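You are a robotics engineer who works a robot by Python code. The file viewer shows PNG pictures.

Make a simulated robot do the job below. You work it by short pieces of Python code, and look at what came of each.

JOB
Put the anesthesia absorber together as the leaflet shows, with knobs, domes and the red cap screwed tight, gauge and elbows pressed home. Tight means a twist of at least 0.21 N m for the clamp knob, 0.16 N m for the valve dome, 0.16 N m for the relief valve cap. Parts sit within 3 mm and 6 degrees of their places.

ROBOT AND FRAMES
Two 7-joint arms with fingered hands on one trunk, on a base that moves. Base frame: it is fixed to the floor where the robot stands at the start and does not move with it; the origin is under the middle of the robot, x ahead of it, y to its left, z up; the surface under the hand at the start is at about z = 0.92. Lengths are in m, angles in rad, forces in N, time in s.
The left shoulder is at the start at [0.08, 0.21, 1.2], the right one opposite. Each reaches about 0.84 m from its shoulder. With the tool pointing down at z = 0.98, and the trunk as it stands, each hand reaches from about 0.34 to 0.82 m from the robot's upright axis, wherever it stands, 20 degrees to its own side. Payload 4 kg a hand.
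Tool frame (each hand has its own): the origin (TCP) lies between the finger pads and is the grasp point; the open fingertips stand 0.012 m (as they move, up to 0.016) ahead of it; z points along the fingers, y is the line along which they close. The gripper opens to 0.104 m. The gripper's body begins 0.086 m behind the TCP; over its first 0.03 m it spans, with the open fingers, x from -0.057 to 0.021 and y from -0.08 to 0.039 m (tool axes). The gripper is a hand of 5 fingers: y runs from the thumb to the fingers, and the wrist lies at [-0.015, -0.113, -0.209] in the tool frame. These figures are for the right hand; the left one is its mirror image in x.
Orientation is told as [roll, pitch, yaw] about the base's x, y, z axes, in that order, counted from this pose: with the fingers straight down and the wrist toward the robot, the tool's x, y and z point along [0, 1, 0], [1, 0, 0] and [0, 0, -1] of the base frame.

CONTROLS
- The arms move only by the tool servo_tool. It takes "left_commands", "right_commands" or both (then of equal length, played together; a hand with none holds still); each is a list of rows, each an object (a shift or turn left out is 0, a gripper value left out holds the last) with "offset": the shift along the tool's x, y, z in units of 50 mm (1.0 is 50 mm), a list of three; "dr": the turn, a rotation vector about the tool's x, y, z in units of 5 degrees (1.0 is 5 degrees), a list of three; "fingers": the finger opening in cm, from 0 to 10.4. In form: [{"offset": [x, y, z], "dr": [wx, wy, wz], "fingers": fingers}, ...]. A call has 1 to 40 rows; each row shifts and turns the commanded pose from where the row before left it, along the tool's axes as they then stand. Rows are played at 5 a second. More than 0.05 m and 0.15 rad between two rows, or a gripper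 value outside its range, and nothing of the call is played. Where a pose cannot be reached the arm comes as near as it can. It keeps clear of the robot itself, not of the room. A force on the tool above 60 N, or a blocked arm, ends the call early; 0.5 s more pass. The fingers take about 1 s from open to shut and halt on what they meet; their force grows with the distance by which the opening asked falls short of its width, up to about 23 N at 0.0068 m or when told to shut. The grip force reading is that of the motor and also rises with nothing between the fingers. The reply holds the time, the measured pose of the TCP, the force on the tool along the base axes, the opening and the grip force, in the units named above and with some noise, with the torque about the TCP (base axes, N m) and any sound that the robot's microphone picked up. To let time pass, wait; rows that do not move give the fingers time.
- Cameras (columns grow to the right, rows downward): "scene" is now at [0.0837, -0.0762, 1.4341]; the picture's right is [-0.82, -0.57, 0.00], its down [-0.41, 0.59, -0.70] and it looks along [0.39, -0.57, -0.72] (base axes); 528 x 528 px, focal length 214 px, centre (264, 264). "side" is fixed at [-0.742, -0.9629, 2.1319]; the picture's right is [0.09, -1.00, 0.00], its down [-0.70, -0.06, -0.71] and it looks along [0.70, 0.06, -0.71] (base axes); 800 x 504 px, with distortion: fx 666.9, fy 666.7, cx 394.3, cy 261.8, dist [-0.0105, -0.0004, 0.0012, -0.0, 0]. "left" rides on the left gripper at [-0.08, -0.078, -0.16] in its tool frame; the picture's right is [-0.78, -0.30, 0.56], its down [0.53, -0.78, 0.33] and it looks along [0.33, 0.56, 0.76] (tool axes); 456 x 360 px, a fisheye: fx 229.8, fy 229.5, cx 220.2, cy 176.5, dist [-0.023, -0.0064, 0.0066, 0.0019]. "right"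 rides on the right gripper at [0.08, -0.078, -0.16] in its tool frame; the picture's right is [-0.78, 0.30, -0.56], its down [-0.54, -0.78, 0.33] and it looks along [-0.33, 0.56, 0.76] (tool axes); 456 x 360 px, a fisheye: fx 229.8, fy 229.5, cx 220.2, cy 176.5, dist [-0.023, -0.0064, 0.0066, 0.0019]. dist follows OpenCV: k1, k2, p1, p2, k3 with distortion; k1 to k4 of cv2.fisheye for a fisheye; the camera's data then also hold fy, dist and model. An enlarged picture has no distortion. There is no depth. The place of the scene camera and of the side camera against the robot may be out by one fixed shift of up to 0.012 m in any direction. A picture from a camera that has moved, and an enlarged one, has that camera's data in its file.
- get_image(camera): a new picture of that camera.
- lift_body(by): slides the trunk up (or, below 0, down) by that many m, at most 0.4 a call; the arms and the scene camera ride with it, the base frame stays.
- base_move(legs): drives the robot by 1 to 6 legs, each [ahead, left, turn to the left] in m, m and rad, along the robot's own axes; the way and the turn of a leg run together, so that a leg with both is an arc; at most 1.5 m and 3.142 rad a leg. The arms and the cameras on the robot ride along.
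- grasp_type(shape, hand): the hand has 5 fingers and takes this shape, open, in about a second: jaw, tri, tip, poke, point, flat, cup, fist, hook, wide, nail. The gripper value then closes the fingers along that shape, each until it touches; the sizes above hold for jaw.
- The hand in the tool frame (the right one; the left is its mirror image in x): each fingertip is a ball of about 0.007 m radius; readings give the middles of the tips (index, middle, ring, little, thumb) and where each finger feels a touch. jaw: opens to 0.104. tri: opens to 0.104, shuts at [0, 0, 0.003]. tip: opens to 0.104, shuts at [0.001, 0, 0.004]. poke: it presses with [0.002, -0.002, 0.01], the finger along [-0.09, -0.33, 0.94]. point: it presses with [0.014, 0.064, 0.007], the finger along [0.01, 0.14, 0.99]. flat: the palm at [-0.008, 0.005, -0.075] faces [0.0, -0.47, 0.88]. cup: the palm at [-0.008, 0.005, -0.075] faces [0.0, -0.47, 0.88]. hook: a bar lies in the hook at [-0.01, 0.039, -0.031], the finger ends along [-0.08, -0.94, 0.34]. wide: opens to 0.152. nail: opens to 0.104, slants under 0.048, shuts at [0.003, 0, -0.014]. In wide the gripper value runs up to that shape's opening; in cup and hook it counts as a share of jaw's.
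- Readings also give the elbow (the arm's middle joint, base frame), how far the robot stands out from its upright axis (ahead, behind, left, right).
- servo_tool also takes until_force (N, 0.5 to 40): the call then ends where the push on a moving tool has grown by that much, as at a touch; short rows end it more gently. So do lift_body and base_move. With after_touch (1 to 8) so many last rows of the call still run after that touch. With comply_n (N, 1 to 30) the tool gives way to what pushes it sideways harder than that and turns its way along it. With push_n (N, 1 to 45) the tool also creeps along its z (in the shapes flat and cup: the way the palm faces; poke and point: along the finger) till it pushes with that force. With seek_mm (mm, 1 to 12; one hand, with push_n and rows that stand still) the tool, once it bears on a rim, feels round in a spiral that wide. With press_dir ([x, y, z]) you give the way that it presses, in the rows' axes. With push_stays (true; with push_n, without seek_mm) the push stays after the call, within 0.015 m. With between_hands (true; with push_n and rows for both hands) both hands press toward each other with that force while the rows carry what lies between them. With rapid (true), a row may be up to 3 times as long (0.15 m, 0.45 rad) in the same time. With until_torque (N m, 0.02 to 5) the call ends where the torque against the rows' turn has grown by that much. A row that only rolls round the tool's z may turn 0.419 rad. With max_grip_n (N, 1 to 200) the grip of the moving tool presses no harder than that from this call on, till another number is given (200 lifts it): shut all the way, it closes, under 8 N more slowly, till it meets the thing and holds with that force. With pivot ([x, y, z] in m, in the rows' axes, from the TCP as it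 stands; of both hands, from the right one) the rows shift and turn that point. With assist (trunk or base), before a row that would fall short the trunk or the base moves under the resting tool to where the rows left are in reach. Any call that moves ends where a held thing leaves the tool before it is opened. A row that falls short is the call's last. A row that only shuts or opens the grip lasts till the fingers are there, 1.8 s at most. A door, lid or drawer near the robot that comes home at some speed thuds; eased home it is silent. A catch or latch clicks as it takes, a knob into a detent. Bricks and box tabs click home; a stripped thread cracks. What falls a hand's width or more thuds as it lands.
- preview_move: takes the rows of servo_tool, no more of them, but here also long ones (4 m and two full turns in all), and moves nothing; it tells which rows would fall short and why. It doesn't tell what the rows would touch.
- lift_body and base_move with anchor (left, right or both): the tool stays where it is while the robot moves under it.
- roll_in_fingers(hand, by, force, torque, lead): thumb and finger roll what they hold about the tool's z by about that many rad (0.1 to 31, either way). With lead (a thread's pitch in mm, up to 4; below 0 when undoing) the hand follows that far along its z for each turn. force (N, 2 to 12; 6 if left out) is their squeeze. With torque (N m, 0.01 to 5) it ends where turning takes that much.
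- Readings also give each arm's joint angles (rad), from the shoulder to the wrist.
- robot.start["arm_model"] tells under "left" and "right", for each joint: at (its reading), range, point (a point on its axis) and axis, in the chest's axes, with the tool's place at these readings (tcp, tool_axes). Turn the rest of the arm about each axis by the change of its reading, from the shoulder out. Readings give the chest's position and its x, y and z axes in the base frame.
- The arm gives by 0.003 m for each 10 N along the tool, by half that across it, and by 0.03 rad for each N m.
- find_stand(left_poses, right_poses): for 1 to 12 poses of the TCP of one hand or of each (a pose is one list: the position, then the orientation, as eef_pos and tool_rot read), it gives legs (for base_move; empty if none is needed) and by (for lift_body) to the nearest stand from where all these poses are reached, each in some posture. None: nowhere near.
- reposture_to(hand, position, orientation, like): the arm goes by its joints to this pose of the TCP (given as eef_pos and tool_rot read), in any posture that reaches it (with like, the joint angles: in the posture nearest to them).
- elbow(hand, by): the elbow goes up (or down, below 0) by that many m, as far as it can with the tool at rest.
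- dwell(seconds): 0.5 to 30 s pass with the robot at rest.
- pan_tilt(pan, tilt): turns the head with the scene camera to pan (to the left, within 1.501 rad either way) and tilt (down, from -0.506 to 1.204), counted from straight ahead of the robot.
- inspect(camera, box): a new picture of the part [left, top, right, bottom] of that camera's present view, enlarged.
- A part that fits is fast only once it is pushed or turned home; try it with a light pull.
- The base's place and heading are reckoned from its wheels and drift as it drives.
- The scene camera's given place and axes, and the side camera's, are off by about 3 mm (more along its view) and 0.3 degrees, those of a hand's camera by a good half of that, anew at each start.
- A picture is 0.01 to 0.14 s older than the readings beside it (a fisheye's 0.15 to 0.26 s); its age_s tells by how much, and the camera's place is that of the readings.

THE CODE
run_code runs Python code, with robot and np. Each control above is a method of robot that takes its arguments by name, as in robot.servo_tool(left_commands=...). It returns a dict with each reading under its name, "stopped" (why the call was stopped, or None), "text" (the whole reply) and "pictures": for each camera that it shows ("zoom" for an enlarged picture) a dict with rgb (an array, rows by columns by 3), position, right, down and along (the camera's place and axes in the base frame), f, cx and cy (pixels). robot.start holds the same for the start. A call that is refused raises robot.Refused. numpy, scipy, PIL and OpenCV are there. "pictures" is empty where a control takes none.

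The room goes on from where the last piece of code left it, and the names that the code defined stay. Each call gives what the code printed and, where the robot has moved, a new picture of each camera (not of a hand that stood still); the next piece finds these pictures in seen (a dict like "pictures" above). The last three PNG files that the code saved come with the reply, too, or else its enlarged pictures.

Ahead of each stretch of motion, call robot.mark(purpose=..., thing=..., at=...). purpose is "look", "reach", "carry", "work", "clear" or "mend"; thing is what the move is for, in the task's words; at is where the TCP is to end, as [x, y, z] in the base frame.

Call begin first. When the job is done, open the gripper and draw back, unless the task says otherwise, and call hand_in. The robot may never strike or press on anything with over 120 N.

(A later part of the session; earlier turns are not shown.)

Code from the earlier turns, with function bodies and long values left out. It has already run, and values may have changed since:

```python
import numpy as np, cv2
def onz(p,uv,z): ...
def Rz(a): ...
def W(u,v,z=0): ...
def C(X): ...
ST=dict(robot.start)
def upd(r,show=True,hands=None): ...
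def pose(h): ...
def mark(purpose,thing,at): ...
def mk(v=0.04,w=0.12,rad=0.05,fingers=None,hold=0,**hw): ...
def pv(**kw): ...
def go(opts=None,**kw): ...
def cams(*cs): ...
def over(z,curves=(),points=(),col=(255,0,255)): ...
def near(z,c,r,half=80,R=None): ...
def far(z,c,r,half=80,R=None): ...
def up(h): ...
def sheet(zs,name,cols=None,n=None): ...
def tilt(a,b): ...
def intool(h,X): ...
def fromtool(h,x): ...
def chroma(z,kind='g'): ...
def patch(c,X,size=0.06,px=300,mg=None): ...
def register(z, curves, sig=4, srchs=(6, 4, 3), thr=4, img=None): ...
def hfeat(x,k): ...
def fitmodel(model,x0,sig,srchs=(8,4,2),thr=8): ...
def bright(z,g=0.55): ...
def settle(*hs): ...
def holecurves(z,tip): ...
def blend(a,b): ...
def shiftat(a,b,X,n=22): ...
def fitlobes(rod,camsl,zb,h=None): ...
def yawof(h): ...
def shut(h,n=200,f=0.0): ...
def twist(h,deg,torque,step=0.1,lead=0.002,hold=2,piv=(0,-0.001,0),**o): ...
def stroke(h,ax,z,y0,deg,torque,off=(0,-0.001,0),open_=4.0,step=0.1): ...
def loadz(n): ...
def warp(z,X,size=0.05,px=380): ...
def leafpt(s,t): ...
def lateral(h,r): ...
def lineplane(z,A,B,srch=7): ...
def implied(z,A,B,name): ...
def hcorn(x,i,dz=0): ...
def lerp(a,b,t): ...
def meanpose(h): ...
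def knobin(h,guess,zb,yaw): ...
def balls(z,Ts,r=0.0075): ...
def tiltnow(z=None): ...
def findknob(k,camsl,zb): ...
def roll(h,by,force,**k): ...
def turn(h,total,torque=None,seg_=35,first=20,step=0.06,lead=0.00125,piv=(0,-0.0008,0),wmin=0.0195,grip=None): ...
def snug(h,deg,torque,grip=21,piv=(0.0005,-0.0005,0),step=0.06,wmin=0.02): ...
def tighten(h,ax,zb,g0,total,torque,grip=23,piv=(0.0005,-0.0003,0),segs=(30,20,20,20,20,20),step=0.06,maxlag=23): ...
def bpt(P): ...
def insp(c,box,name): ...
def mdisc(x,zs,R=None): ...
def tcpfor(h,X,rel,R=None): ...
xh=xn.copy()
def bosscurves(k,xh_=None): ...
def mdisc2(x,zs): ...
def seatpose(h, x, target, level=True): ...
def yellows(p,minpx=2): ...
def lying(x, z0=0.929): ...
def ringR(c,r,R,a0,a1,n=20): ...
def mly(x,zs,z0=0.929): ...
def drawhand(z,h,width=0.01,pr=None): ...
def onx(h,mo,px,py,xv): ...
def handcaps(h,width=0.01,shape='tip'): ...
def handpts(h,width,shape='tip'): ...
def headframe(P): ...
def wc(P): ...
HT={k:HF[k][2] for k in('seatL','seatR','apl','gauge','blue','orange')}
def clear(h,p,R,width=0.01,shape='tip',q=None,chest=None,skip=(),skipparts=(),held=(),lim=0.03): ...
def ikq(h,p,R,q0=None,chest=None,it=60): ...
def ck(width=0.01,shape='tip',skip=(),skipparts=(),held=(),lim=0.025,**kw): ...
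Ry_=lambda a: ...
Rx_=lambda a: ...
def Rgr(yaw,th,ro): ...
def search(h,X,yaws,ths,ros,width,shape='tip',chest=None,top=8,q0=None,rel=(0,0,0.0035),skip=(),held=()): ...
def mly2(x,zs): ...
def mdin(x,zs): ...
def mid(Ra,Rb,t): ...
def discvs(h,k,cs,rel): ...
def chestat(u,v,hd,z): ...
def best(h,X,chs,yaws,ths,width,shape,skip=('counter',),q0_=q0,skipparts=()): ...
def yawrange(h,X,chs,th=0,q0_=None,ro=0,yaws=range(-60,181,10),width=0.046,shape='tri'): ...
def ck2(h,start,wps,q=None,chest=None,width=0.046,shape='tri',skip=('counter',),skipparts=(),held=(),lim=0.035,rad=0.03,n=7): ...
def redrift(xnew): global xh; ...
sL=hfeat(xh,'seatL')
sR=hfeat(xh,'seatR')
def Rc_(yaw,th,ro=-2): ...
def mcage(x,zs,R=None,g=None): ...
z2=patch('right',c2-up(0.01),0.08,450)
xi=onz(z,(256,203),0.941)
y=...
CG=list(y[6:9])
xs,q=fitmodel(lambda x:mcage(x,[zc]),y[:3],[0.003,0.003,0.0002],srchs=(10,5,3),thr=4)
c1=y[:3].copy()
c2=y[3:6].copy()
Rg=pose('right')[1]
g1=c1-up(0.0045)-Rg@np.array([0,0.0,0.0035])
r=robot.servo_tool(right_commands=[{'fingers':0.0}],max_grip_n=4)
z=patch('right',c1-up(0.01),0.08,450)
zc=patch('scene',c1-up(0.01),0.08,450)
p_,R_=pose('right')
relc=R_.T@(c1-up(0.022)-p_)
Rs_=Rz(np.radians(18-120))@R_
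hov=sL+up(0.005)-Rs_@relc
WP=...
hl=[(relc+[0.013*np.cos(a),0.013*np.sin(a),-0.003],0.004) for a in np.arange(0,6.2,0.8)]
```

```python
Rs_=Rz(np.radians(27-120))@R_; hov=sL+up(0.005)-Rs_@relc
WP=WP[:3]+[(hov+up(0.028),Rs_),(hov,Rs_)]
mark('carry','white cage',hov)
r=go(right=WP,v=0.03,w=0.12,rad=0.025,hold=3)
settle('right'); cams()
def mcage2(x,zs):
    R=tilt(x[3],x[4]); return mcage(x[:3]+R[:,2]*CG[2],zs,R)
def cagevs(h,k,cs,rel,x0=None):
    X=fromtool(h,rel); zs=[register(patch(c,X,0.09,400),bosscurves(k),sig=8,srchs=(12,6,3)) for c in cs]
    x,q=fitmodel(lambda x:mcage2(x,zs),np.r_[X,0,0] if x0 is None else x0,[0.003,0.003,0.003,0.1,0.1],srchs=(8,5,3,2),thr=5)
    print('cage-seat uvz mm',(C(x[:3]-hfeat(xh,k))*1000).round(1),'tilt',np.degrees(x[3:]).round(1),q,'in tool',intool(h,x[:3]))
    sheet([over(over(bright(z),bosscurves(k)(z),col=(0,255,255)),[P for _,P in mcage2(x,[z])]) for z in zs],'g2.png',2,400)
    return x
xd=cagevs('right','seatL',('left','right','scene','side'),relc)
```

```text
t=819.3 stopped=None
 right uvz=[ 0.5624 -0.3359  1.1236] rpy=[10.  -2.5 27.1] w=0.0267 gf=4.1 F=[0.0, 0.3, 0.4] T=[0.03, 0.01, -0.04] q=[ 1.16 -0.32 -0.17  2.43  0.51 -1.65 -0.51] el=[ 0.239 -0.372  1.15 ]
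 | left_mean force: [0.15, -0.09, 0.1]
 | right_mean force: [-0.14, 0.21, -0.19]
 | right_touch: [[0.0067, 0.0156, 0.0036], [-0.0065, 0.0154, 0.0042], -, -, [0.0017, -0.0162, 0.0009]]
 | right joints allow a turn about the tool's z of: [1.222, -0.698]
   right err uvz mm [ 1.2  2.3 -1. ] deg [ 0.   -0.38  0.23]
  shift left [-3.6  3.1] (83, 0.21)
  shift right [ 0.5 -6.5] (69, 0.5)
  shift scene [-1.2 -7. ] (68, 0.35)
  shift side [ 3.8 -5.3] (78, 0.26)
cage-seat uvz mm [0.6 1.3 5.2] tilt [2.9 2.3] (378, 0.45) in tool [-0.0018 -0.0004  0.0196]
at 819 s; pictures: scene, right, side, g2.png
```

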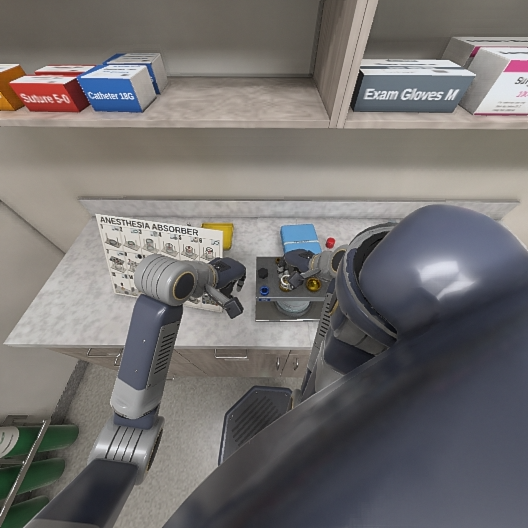

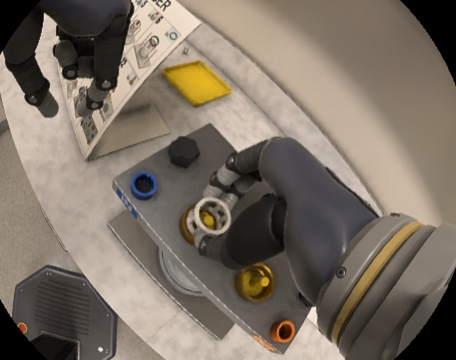

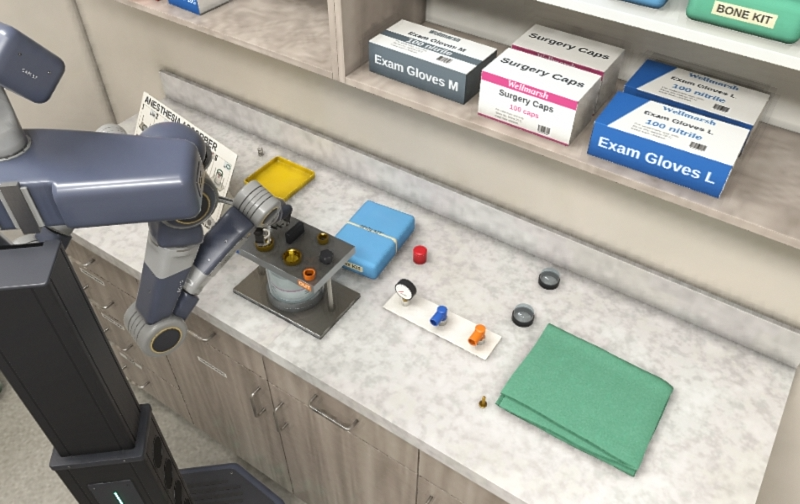

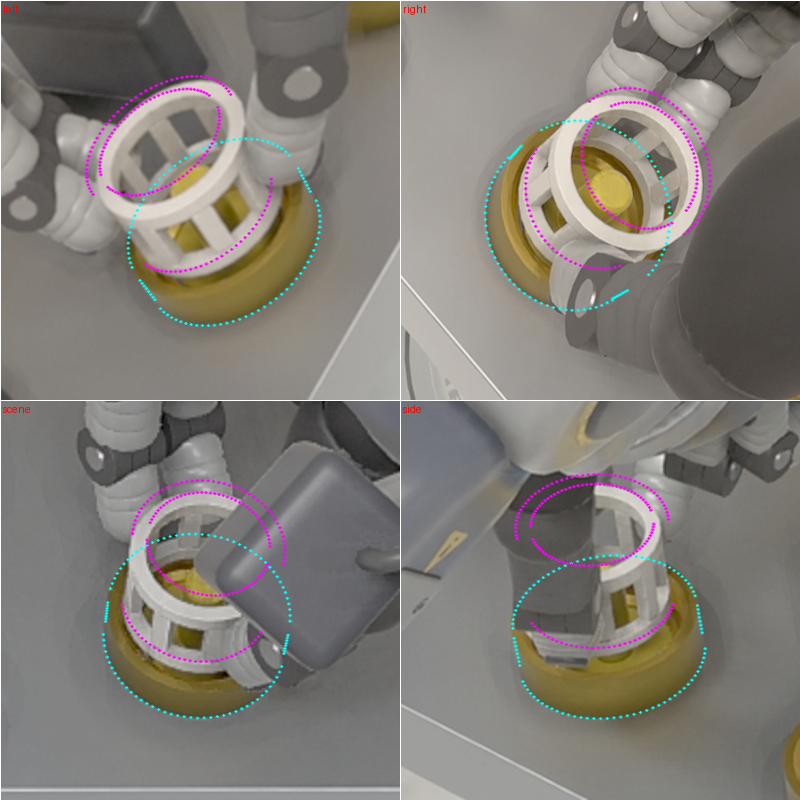

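```python
xd=cagevs('right','seatL',('left','right','scene','side'),relc,x0=np.r_[xd[:3]+W(-0.001,0,-0.003),0,0])
```

```text
shift left [-3.9  3.3] (82, 0.25)
  shift right [ 0.5 -6.5] (71, 0.51)
  shift scene [-1.2 -7.1] (71, 0.34)
  shift side [ 3.7 -5.4] (78, 0.26)
cage-seat uvz mm [-1.5  0.6  3.8] tilt [0.2 2.1] (532, 0.26) in tool [-0.0017 -0.0026  0.021 ]
at 819 s; pictures: g2.png
```

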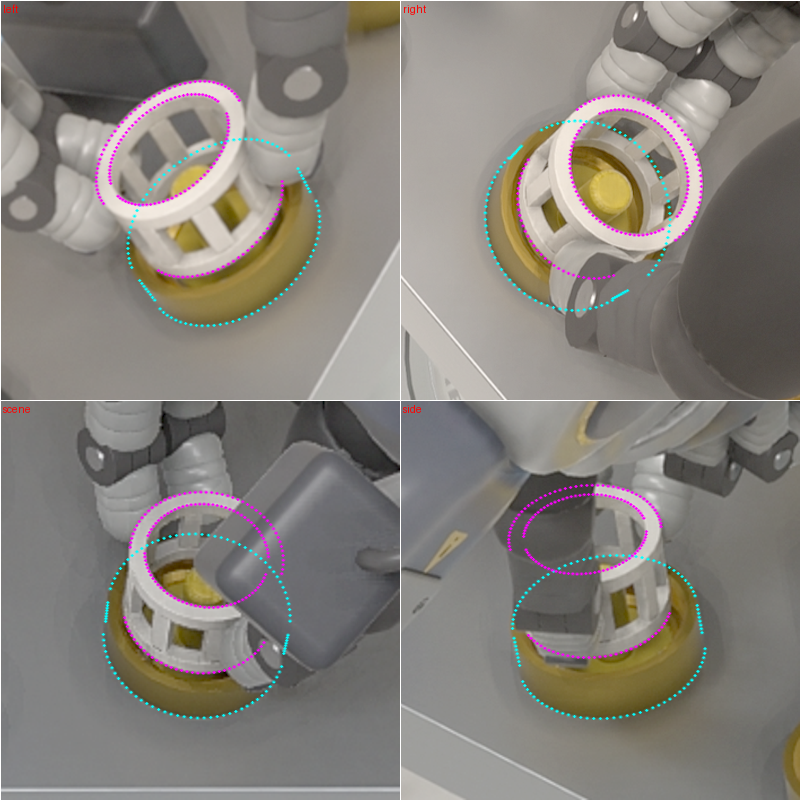

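```python
p1,R1=seatpose('right',xd,sL+up(0.0015)); p2=p1-up(0.0015+0.009)
mark('carry','white cage',p2)
r=go({'until_force':3.0},right=[(p1,R1),(p2,R1)],v=0.0025,w=0.05,rad=0.0015,hold=3)
settle('right'); cams()
rel2=pose('right')[1].T@(sL-up(0.0085)-pose('right')[0])
xd2=cagevs('right','seatL',('left','right','scene','side'),rel2)
```

```text
t=821.7 stopped=None
 right uvz=[ 0.562  -0.339   1.1151] rpy=[ 8.7 -4.4 26.9] w=0.0227 gf=3.9 F=[0.8, -1.4, 5.0] T=[-0.05, 0.18, 0.01] q=[ 1.16 -0.39 -0.15  2.42  0.51 -1.55 -0.58] el=[ 0.22  -0.365  1.161]
 | left_mean force: [-0.02, 0.14, 0.05]
 | right_mean force: [-0.17, -1.71, 8.5]
 | right_touch: [-, [-0.0056, 0.0129, 0.0088], -, -, [-0.0051, -0.0191, 0.0092]]
 | right joints allow a turn about the tool's z of: [1.571, -0.698]
   right err uvz mm [-1.2 -0.6  2.7] deg [-0.15 -0.11 -0.31]
  shift left [ 3.1 11.4] (84, 0.34)
  shift right [ 4.7 -3.3] (72, 0.41)
  shift scene [-1.5 -7. ] (63, 0.25)
  shift side [ 3.2 -5.1] (80, 0.32)
cage-seat uvz mm [-2.3  0.3 -5.4] tilt [-3.2  2.8] (413, 0.43) in tool [ 0.0013 -0.0039  0.0211]
at 822 s; pictures: scene, right, side, g2.png
```

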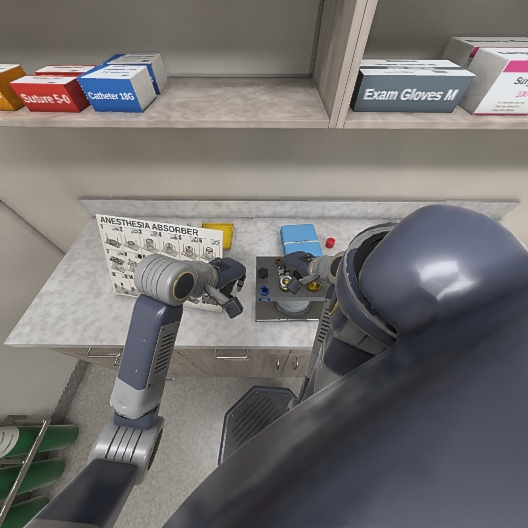

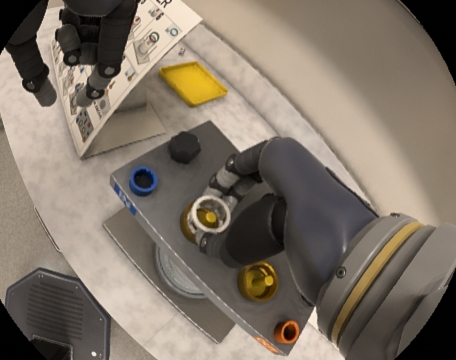

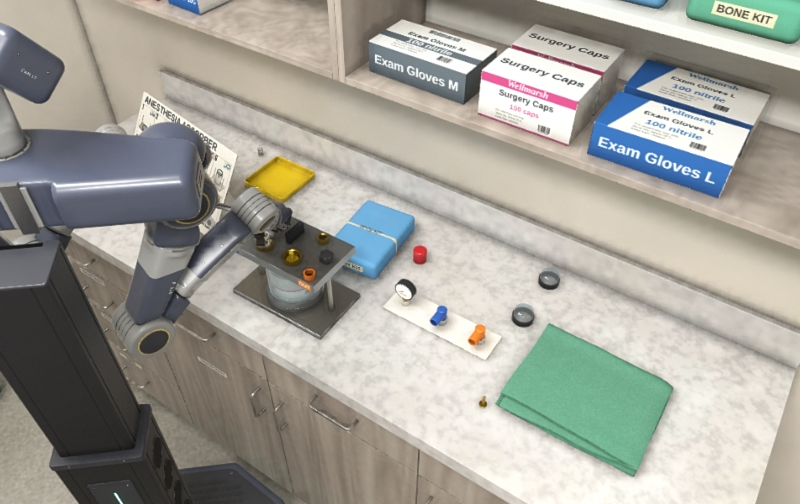

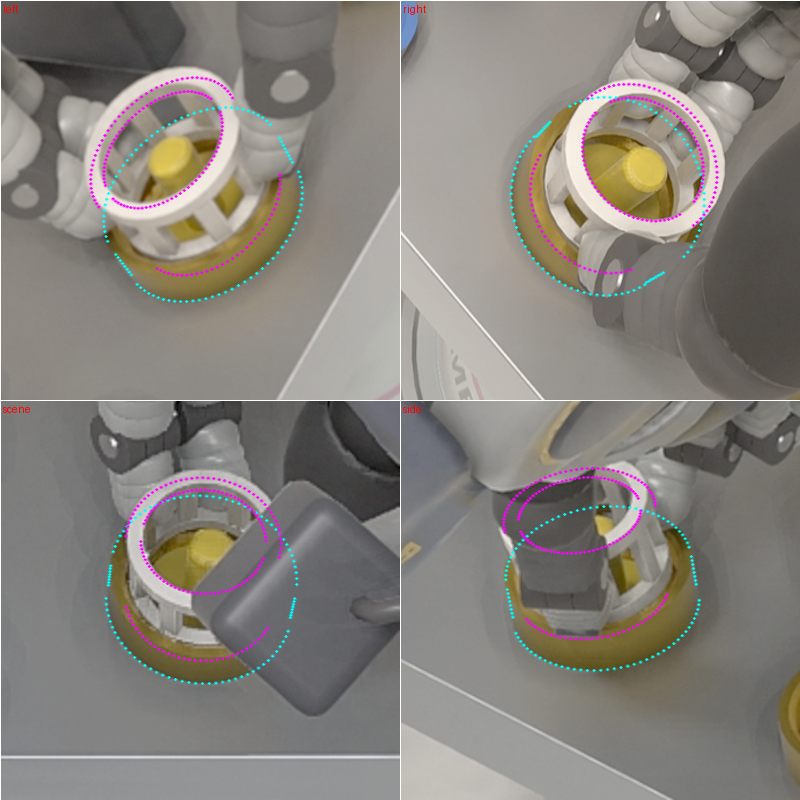

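```python
def cagetop(x,zs):
    R=tilt(x[3],x[4]); c=x[:3]+R[:,2]*CG[2]; o=[]
    for z in zs: o+=[(z,far(z,c,CG[0],95,R)),(z,near(z,c,CG[1],80,R)),(z,far(z,c,CG[1],80,R))]
    return o
def cagefit(k,cs,starts,size=0.08,px=500):
    s_=hfeat(xh,k); zs=[register(patch(c,s_,size,px),bosscurves(k),sig=10,srchs=(14,7,3)) for c in cs]; res=[]
    for st in starts:
        R=tilt(*np.radians(st[3:])); top=s_+W(*st[:3])/1000
        x,q=fitmodel(lambda x:cagetop(x,zs),np.r_[top-R[:,2]*CG[2],np.radians(st[3:])],[0.004,0.004,0.004,0.2,0.2],srchs=(8,5,3,2),thr=5); res.append((q[1]/q[0],q,x))
    res.sort(key=lambda t:t[0]); x=res[0][2]; R=tilt(x[3],x[4])
    print('bottom-seat uvz mm',(C(x[:3]-s_)*1000).round(1),'top',(C(x[:3]+R[:,2]*CG[2]-s_)*1000).round(1),'tilt',np.degrees(x[3:]).round(1),[a[1] for a in res])
    sheet([over(over(bright(z),bosscurves(k)(z),col=(0,255,255)),[P for _,P in mcage2(x,[z])]) for z in zs],'g2.png',2,px); return x
xd2=cagefit('seatL',('left','right','scene','side'),[(-2,1,18,0,-8),(-2,0,19,5,-5),(0,0,18,0,0),(-3,-2,18,8,-8)])
```

```text
shift left [-6.1  2.6] (66, 0.17)
  shift right [ 6.7 -3.9] (65, 0.43)
  shift scene [-2.  -9.6] (68, 0.3)
  shift side [ 4.5 -7.8] (78, 0.25)
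bottom-seat uvz mm [-1.1  0.2 -1.6] top [-2.7  1.3 20.2] tilt [-3.1 -4.2] [(348, 0.29), (347, 0.34), (279, 0.32), (329, 0.46)]
at 822 s; pictures: g2.png
```

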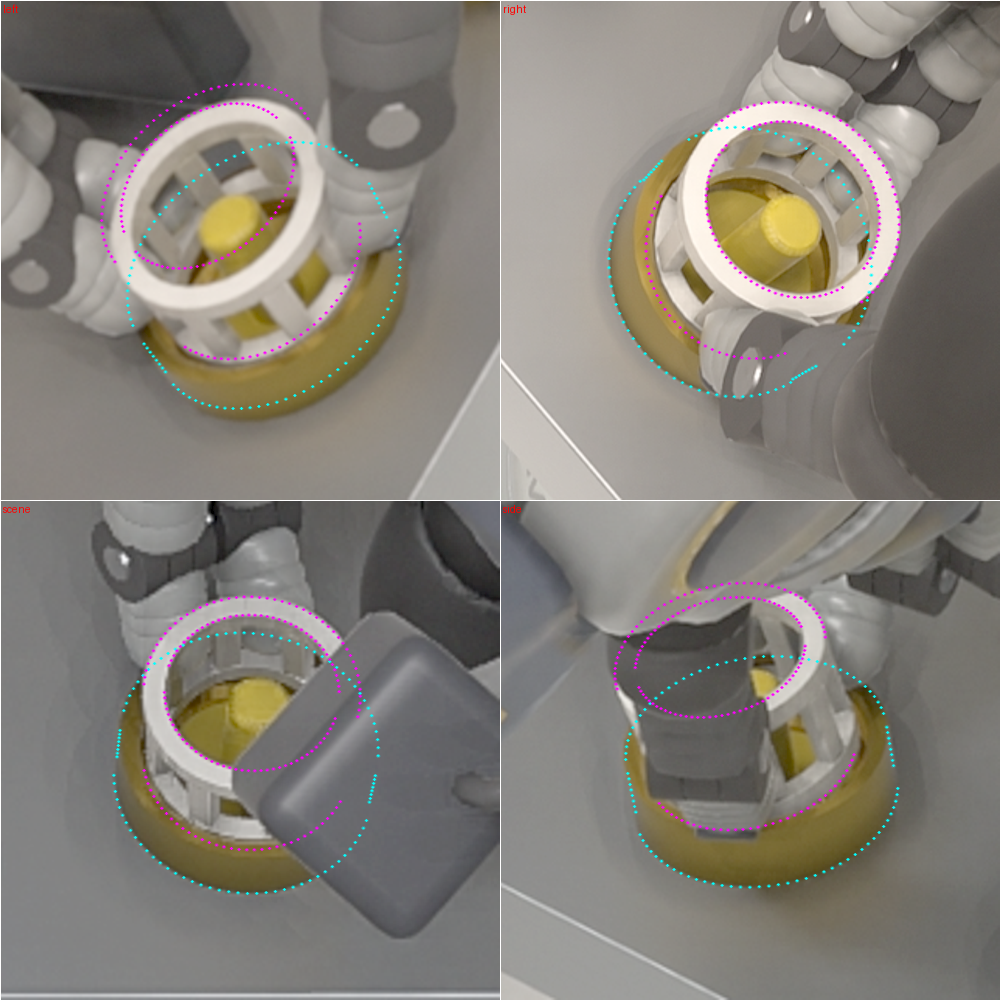

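```python
p_,R_=pose('right'); dz=lambda d:[float(a) for a in R_.T@up(d)/0.05]
mark('clear','white cage',p_+up(0.004))
r=robot.servo_tool(right_commands=[{'offset':dz(0.002),'fingers':4.2},{'offset':dz(0.002)},{'offset':[0,0,0]},{'offset':[0,0,0]},{'offset':[0,0,0]}]); upd(r,hands=['right'])
settle('right'); cams()
xd2=cagefit('seatL',('left','right','scene','side'),[(-2,1,18,0,-8),(0,0,14,0,0),(0,0,18,0,0),(0,0,11,0,0)])
```

```text
t=822.8 stopped=None
 right uvz=[ 0.5618 -0.3385  1.1154] rpy=[ 9.  -4.2 26.9] w=0.0402 gf=0.1 F=[-0.6, 0.6, -0.4] T=[0.02, -0.01, -0.04] q=[ 1.16 -0.39 -0.15  2.42  0.52 -1.56 -0.58] el=[ 0.221 -0.365  1.159]
 | left_mean force: [-0.09, 0.06, 0.01]
 | right_mean force: [-0.13, -0.09, 0.14]
 | right joints allow a turn about the tool's z of: [1.571, -0.698]
  shift left [-7.3  4. ] (69, 0.27)
  shift right [  4.3 -13.8] (75, 0.67)
  shift scene [-1.8 -9.9] (70, 0.33)
  shift side [ 3.8 -8.7] (77, 0.35)
bottom-seat uvz mm [ 0.5 -0.3 -7.6] top [ 0.8 -0.3 14.4] tilt [0.1 0.9] [(358, 0.26), (331, 0.31), (341, 0.33), (272, 0.31)]
at 823 s; pictures: scene, right, side, g2.png
```

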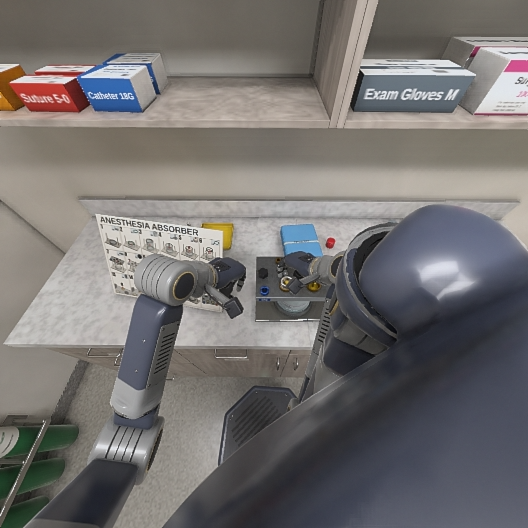

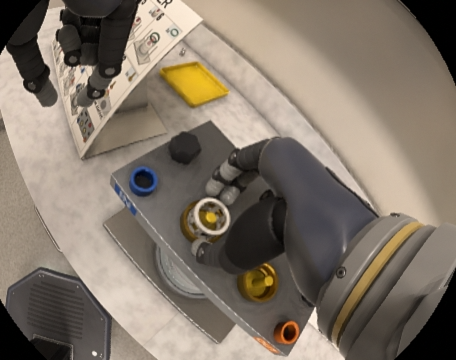

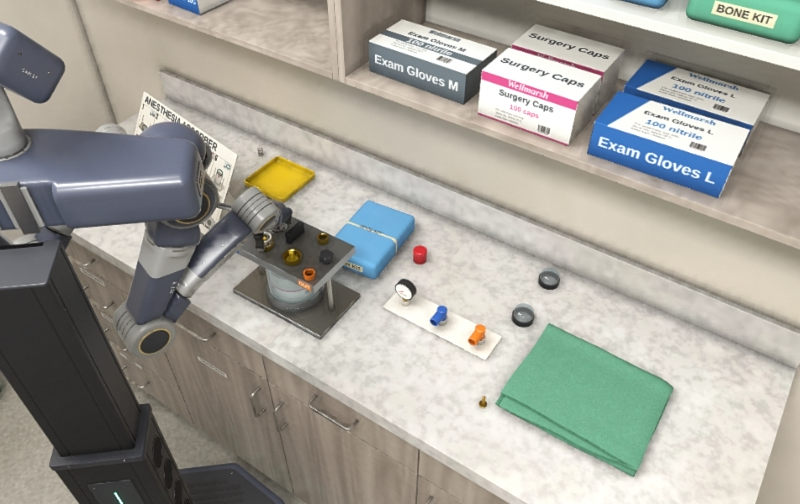

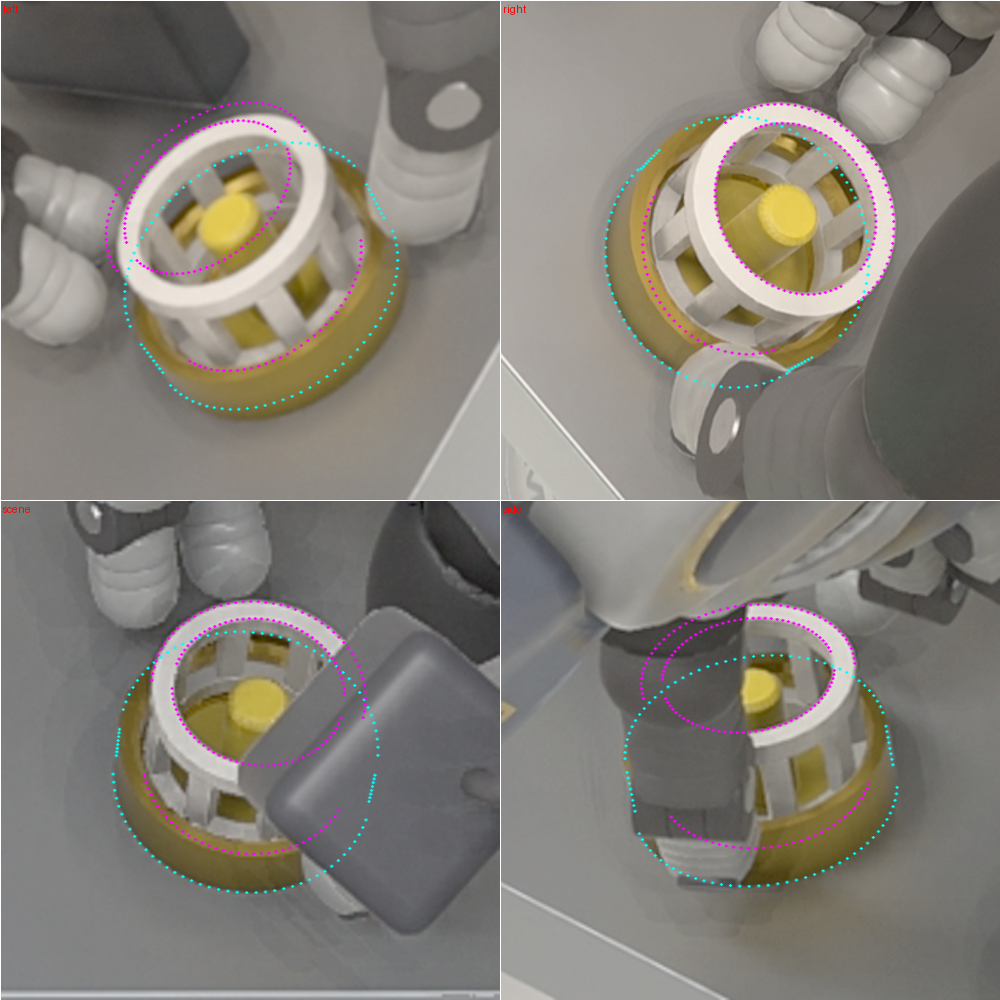

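```python
HT['seatL']=0.027
p_,R_=pose('right'); Rg=Rc_(114,11); g2=c2-up(0.0045)-Rg@np.array([0,0,0.0035])
WP=[(p_+up(0.04),R_),(W(0.69,-0.29,1.15),Rc_(60,10)),(W(0.755,-0.275,1.08),Rc_(104,12)),(g2+W(0.004,0,0.055),Rg),(g2+up(0.018),Rg)]
ck2('right',pose('right'),WP+[(g2,Rg)],skip=('counter','b_seatL','head') ,rad=0.025); ck2('right',WP[1],WP[2:]+[(g2,Rg)],rad=0.025)
cmd,pl=mk(right=WP+[(g2,Rg)],v=0.03,w=0.12,rad=0.025); t_=robot.preview_move(**cmd)['text']; print(t_[:200])
if 'every row is in reach' in t_:
    mark('reach','white cage',g2)
    r=go(right=WP,v=0.03,w=0.12,rad=0.025,fingers=4.6,hold=3)
    settle('right'); cams()
    z=patch('right',c2-up(0.01),0.08,450); x,q=fitmodel(lambda x:mcage(x,[z]),c2,[0.004,0.004,0.0003],srchs=(10,6,3),thr=4); print(C(x),(C(x-c2)*1000).round(1),q,intool('right',x))
    sheet([over(z,[P for _,P in mcage(x,[z])])],'g2.png',3,450);
```

```text
right ikerr 0.0000 q [ 0.71  0.95 -0.47  0.25  1.02 -1.56 -1.9 ] q6min -1.87 q4 0.25..2.48 q7min -1.90 [(('can', 'tips'), (0.0166, 0.0)), (('fin', 'curl'), (0.0242, 0.0)), (('knobL', 'tips'), (0.026, 0.0)), (('knobL', 'index'), (0.0262, 0.0)), (('b_seatR', 'upper'), (0.0271, 0.53)), (('spay', 'thumb'), (0.0285, 0.97)), (('can', 'index'), (0.029, 0.0))]
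right ikerr 0.0000 q [ 0.71  0.95 -0.48  0.25  1.02 -1.56 -1.9 ] q6min -1.87 q4 0.25..1.80 q7min -1.90 [(('b_seatR', 'upper'), (0.027, 0.31)), (('spay', 'thumb'), (0.0285, 0.96)), (('b_orange', 'upper'), (0.0311, 0.27)), (('spay', 'tips'), (0.0319, 0.92)), (('head', 'upper'), (0.0337, 0.23))]
every row is in reach
right fingertips at the last pose, as now bent (base frame): [[0.518, -0.576, 0.936], [0.536, -0.577, 0.933], [0.56, -0.616, 0.987], [0.571, -0.619, 0.99], [0.522, -0.633, 0.934]
t=827.3 stopped=None
 right uvz=[ 0.755  -0.2701  0.9561] rpy=[ 11.2  -1.7 114.1] w=0.0446 gf=0.0 F=[0.2, 0.4, -0.3] T=[-0.03, -0.01, -0.03] q=[ 0.75  0.89 -0.46  0.42  0.97 -1.62 -1.82] el=[ 0.564 -0.421  1.227]
 | left_mean force: [0.12, -0.38, 0.09]
 | right_mean force: [-0.22, 0.09, -0.17]
 | right joints allow a turn about the tool's z of: [3.665, -0.175]
   right err uvz mm [ 0.3  0.3 -1.9] deg [-0.38  0.02  0.14]
[ 0.7535 -0.2713  0.9407] [-0.6 -0.8 -0.3] (161, 0.29) [-0.003   0.0001  0.016 ]
at 827 s; pictures: scene, right, side, g2.png
```

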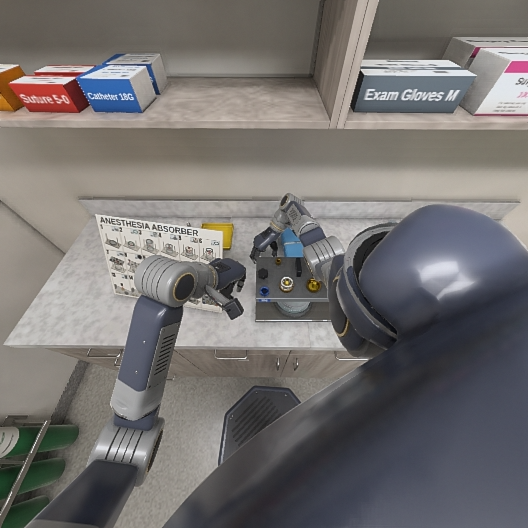

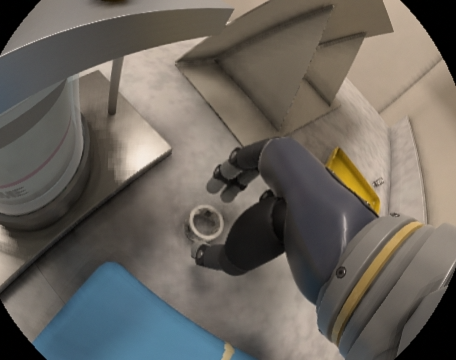

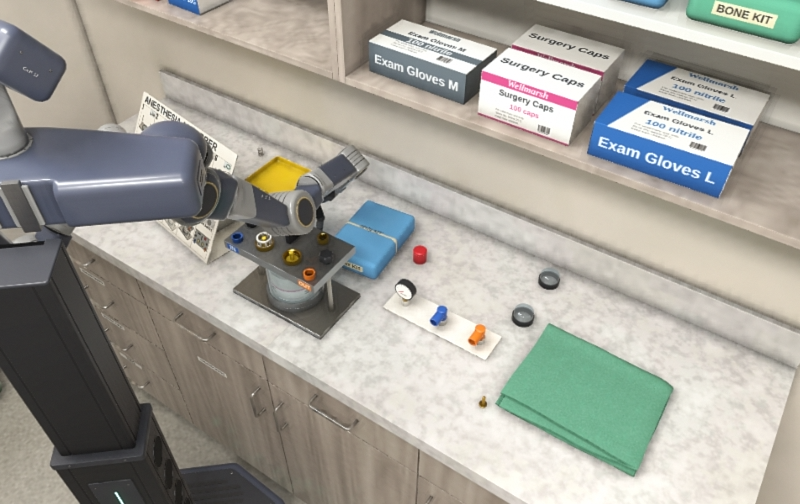

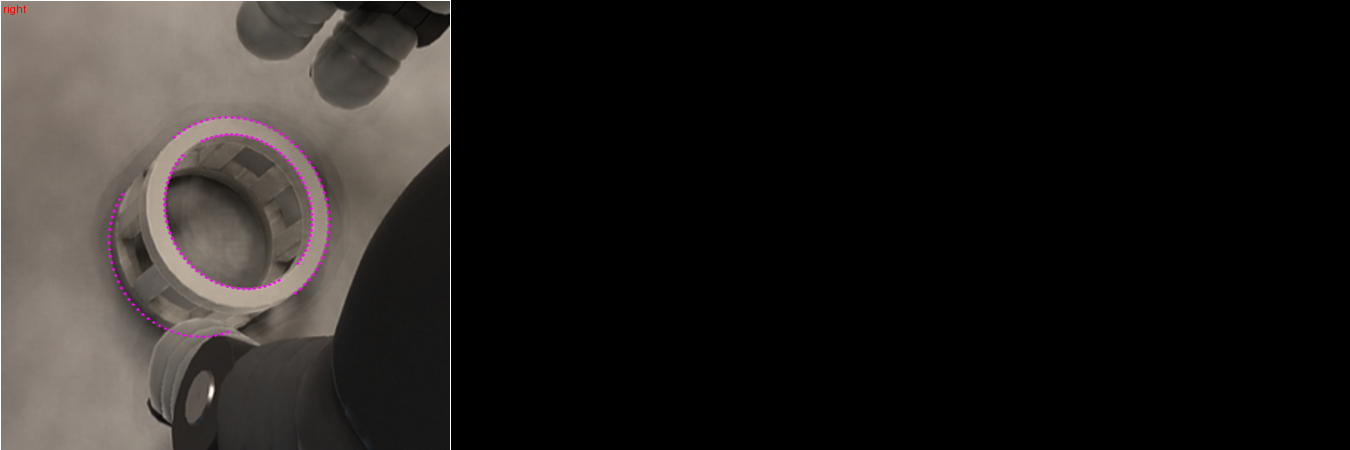

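```python
c2=x.copy(); Rg=pose('right')[1]; g2=c2-up(0.004)-Rg@np.array([0,0.0,0.0035])
r=go(right=[(g2,Rg)],v=0.008,hold=1); settle('right'); print(intool('right',c2-up(0.0045)))
r=robot.servo_tool(right_commands=[{'fingers':0.0}],max_grip_n=4); upd(r,hands=['right']); settle('right'); print(ST['right_fingertips']); cams()
z=patch('right',c2-up(0.01),0.08,450)
sheet([over(z,[P for _,P in mcage(c2,[z])])],'g2.png',3,450)
p_,R_=pose('right'); relc=np.array([-0.002,-0.0015,0.0205])
Rs_=Rz(np.radians(15-114))@R_; hov=sR+up(0.005)-Rs_@relc
WP=[(p_+W(0.003,0,0.05),R_),(W(0.75,-0.28,1.10),Rc_(98,12)),(W(0.69,-0.34,1.155),Rc_(50,10)),(hov+up(0.03),Rs_),(hov,Rs_)]
hl=[(relc+[0.013*np.cos(a),0.013*np.sin(a),-0.003],0.004) for a in np.arange(0,6.2,0.8)]
ck2('right',pose('right'),WP,held=hl,width=0.03,skip=('counter','foot','b_seatR'),rad=0.025)
cmd,pl=mk(right=WP,v=0.03,w=0.12,rad=0.025); print(robot.preview_move(**cmd)['text'][:200])
```

```text
t=828.4 stopped=None
 right uvz=[ 0.7557 -0.2697  0.9384] rpy=[ 11.2  -1.7 114. ] w=0.0446 gf=0.2 F=[0.2, -0.6, 0.2] T=[-0.02, -0.02, 0.02] q=[ 0.72  0.92 -0.44  0.3   0.98 -1.56 -1.88] el=[ 0.569 -0.413  1.231]
 | right joints allow a turn about the tool's z of: [3.665, 0.0]
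   right err uvz mm [ 1.6  1.4 -1.8] deg [-0.    0.   -0.11]
[ 0.0011 -0.0015  0.0035]
t=829.9 stopped=None
 right uvz=[ 0.7555 -0.2703  0.9383] rpy=[ 11.2  -1.7 114. ] w=0.0292 gf=4.1 F=[-0.1, -0.3, -0.3] T=[0.01, 0.0, 0.02] q=[ 0.72  0.92 -0.44  0.3   0.98 -1.56 -1.88] el=[ 0.566 -0.413  1.235]
 | left_mean force: [0.05, 0.08, -0.08]
 | right_mean force: [0.05, 0.23, -0.12]
 | right_touch: [[0.0071, 0.0157, 0.0017], [-0.0055, 0.0145, 0.0042], -, -, [-0.0028, -0.0174, 0.0002]]
 | right joints allow a turn about the tool's z of: [3.665, 0.0]
[[0.0092, 0.0202, 0.0028], [-0.0091, 0.0207, 0.0041], [-0.0251, -0.007, -0.0595], [-0.0365, -0.008, -0.0661], [0.0002, -0.0223, 0.0028]]
right ikerr 0.0000 q [ 1.37 -0.22  0.03  2.39  0.65 -1.79 -0.57] q6min -1.93 q4 0.27..2.43 q7min -1.88 [(('head', 'held'), (0.0129, 0.97)), (('can', 'held'), (0.0129, 0.97)), (('fin', 'held'), (0.016, 0.75)), (('fin', 'tips'), (0.0188, 0.97)), (('fin', 'index'), (0.0215, 0.97)), (('head', 'tips'), (0.025, 0.97)), (('can', 'tips'), (0.025, 0.97))]
every row is in reach
right fingertips at the last pose, as now bent (base frame): [[0.31, -0.639, 1.124], [0.306, -0.656, 1.119], [0.271, -0.677, 1.178], [0.267, -0.688, 1.182], [0.267, -0.638, 1.121
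at 830 s; pictures: scene, right, side, g2.png
```

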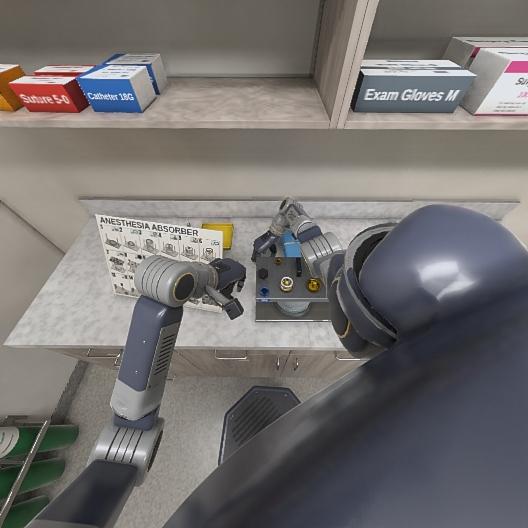

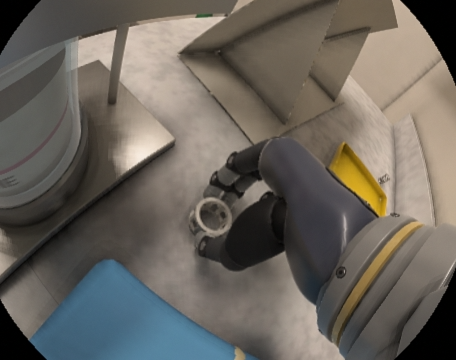

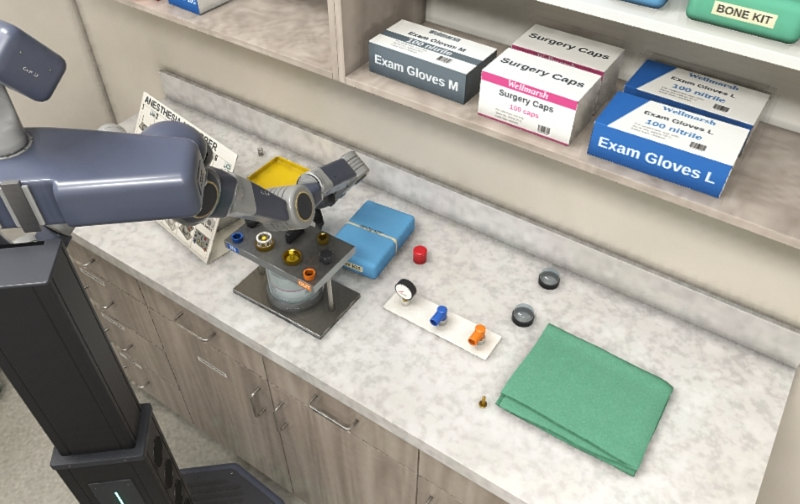

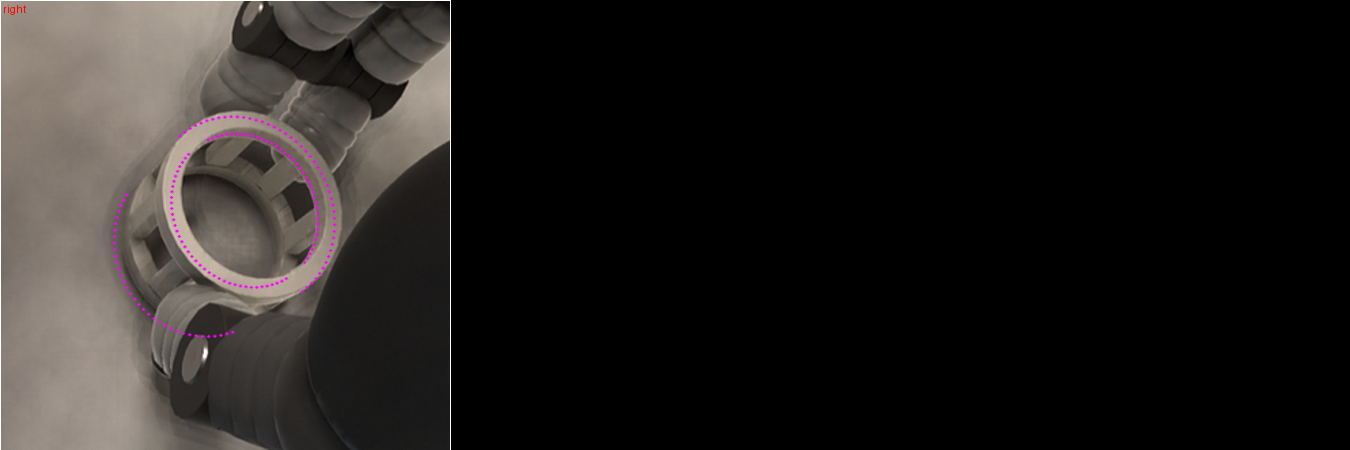

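```python
mark('carry','white cage',hov)
r=go(right=WP,v=0.03,w=0.12,rad=0.025,hold=3)
settle('right'); cams()
def cagefit(k,cs,starts,size=0.08,px=450,pre={}):
    s_=hfeat(xh,k); zs=[]
    for c in cs:
        z=patch(c,s_+up(0.008),size,px); zs.append(register(z,bosscurves(k),sig=10,srchs=(10,6,3),img=chroma(z,'y')))
    res=[]
    for st in starts:
        R=tilt(*np.radians(st[3:])); top=s_+W(*st[:3])/1000
        x,q=fitmodel(lambda x:cagetop(x,zs),np.r_[top-R[:,2]*CG[2],np.radians(st[3:])],[0.004,0.004,0.004,0.2,0.2],srchs=(8,5,3,2),thr=5); res.append((q[1]/q[0],q,x))
    res.sort(key=lambda t:t[0]); x=res[0][2]; R=tilt(x[3],x[4])
    print('bottom-seat uvz mm',(C(x[:3]-s_)*1000).round(1),'top',(C(x[:3]+R[:,2]*CG[2]-s_)*1000).round(1),'tilt',np.degrees(x[3:]).round(1),[a[1] for a in res])
    sheet([over(over(bright(z),bosscurves(k)(z),col=(0,255,255)),[P for _,P in mcage2(x,[z])]) for z in zs],'g2.png',2,px); return x
e_=C(fromtool('right',relc)-sR)*1000; print(e_)
xd=cagefit('seatR',('left','right','scene','side'),[(e_[0]+a,e_[1]+b,e_[2]+22+c,0,0) for a,b,c in((0,0,0),(0,0,-2),(-1.5,0,0),(0,1.5,-1),(0,-1.5,1))])
```

```text
t=835.1 stopped=None
 right uvz=[ 0.5664 -0.4197  1.1231] rpy=[11.4 -1.5 15.1] w=0.0259 gf=4.1 F=[-0.8, -0.8, 0.1] T=[-0.01, 0.0, -0.03] q=[ 1.39 -0.23  0.02  2.38  0.65 -1.78 -0.59] el=[ 0.273 -0.363  1.14 ]
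 | left_mean force: [-0.03, 0.14, -0.25]
 | right_mean force: [-0.2, 0.01, -0.16]
 | right_touch: [[0.0064, 0.0146, 0.0026], [-0.0059, 0.0148, 0.0036], -, -, [-0.0017, -0.0174, 0.0009]]
 | right joints allow a turn about the tool's z of: [1.222, -0.349]
   right err uvz mm [ 0.3 -0.8 -2.4] deg [0.19 0.17 0.06]
[ 0.0628 -1.8257  4.6897]
  shift left [ 0.3 -3.1] (65, 0.25)
  shift right [ 3.8 -5.7] (53, 0.42)
  shift scene [  0.3 -10.1] (56, 0.21)
  shift side [ 2.9 -7.9] (62, 0.25)
bottom-seat uvz mm [-0.5 -3.2  3.2] top [ 0.5 -3.6 25.1] tilt [1.  2.5] [(459, 0.35), (455, 0.37), (458, 0.38), (336, 0.37), (319, 0.48)]
at 835 s; pictures: scene, right, side, g2.png
```

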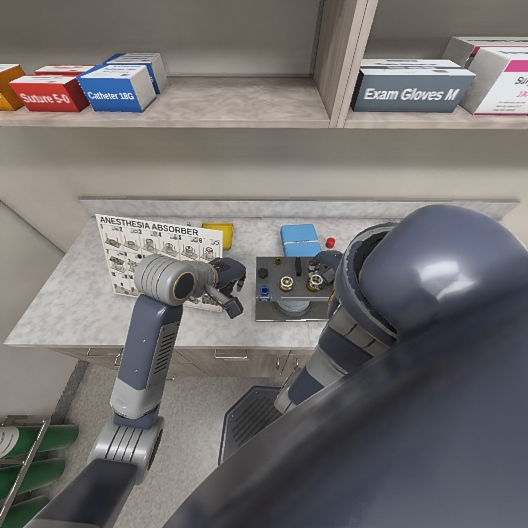

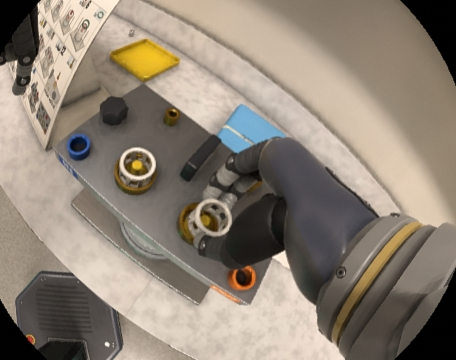

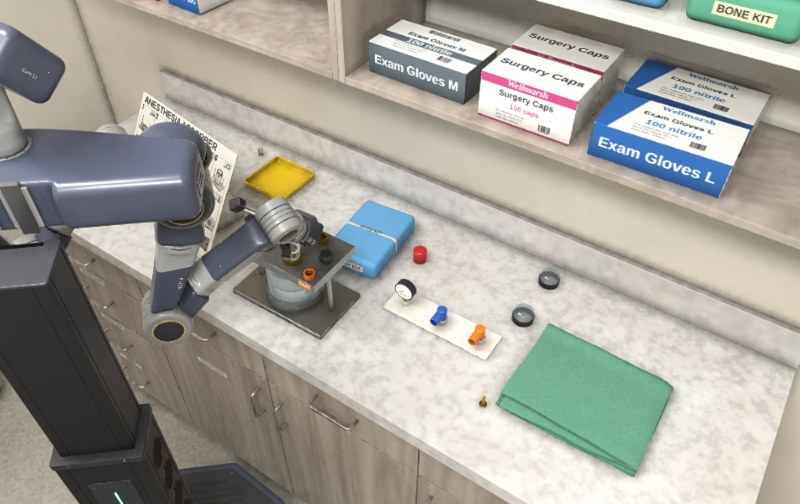

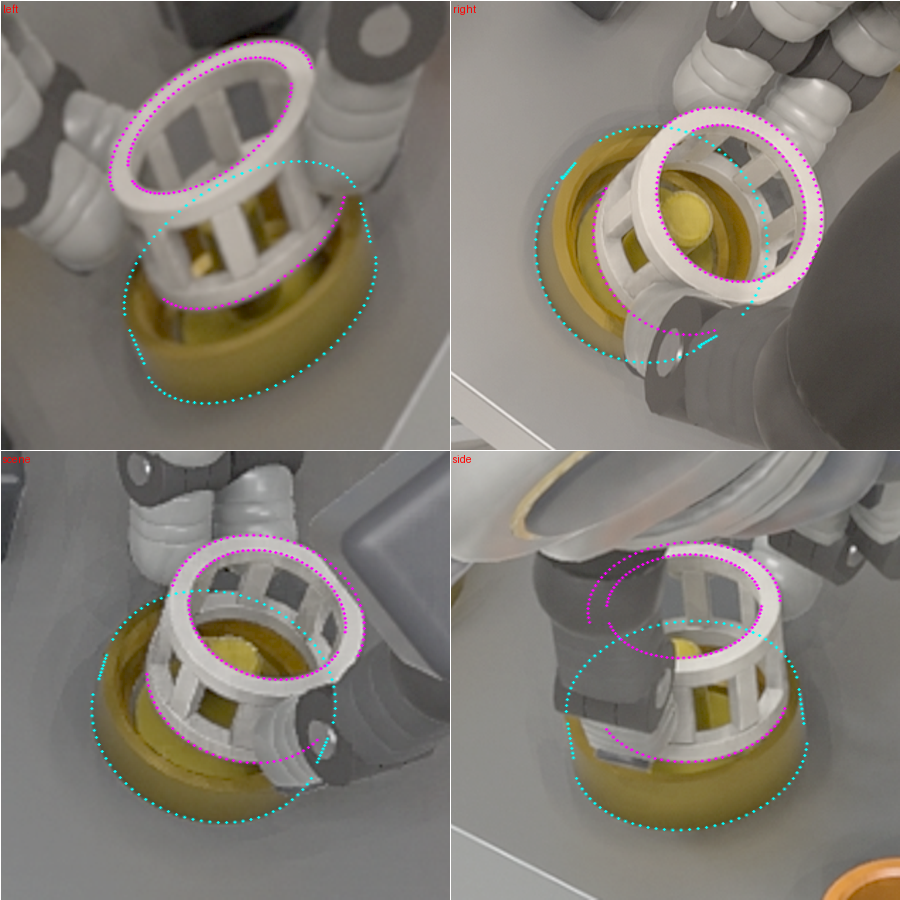

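```python
p1,R1=seatpose('right',xd,sR+up(0.0015))
rel_=intool('right',xd[:3])
r=go(right=[(p1,R1)],v=0.003,w=0.05,hold=3); settle('right'); cams()
e_=C(fromtool('right',rel_)-sR)*1000; print(e_)
xd=cagefit('seatR',('left','right','scene','side'),[(e_[0]+a,e_[1]+b,e_[2]+22+c,0,0) for a,b,c in((0,0,0),(0,0,-1.5),(-1,0,0))])
```

```text
t=836.2 stopped=None
 right uvz=[ 0.5667 -0.4168  1.1235] rpy=[ 9.8 -3.8 15.2] w=0.027 gf=3.9 F=[-0.7, -0.1, 0.2] T=[-0.02, -0.02, -0.02] q=[ 1.39 -0.29  0.02  2.4   0.66 -1.71 -0.64] el=[ 0.26 -0.35  1.15]
 | left_mean force: [0.11, 0.27, 0.02]
 | right_mean force: [-0.18, 0.06, -0.07]
 | right_touch: [[0.0054, 0.0148, 0.0035], [-0.0064, 0.0147, 0.0043], -, -, [-0.0008, -0.0161, 0.0008]]
 | right joints allow a turn about the tool's z of: [0.524, -0.524]
   right err uvz mm [ 1.   0.4 -0.1] deg [ 0.01 -0.14  0.1 ]
[0.8292 1.7671 3.4417]
  shift left [ 0.7 -4.4] (64, 0.17)
  shift right [ -1.2 -13.6] (42, 0.2)
  shift scene [-0.  -9.9] (54, 0.2)
  shift side [ 3.1 -7.8] (68, 0.22)
bottom-seat uvz mm [ 0.7 -0.1  3. ] top [ 1.3  0.3 24.9] tilt [-1.   1.5] [(416, 0.33), (418, 0.38), (326, 0.47)]
at 836 s; pictures: scene, side, g2.png
```

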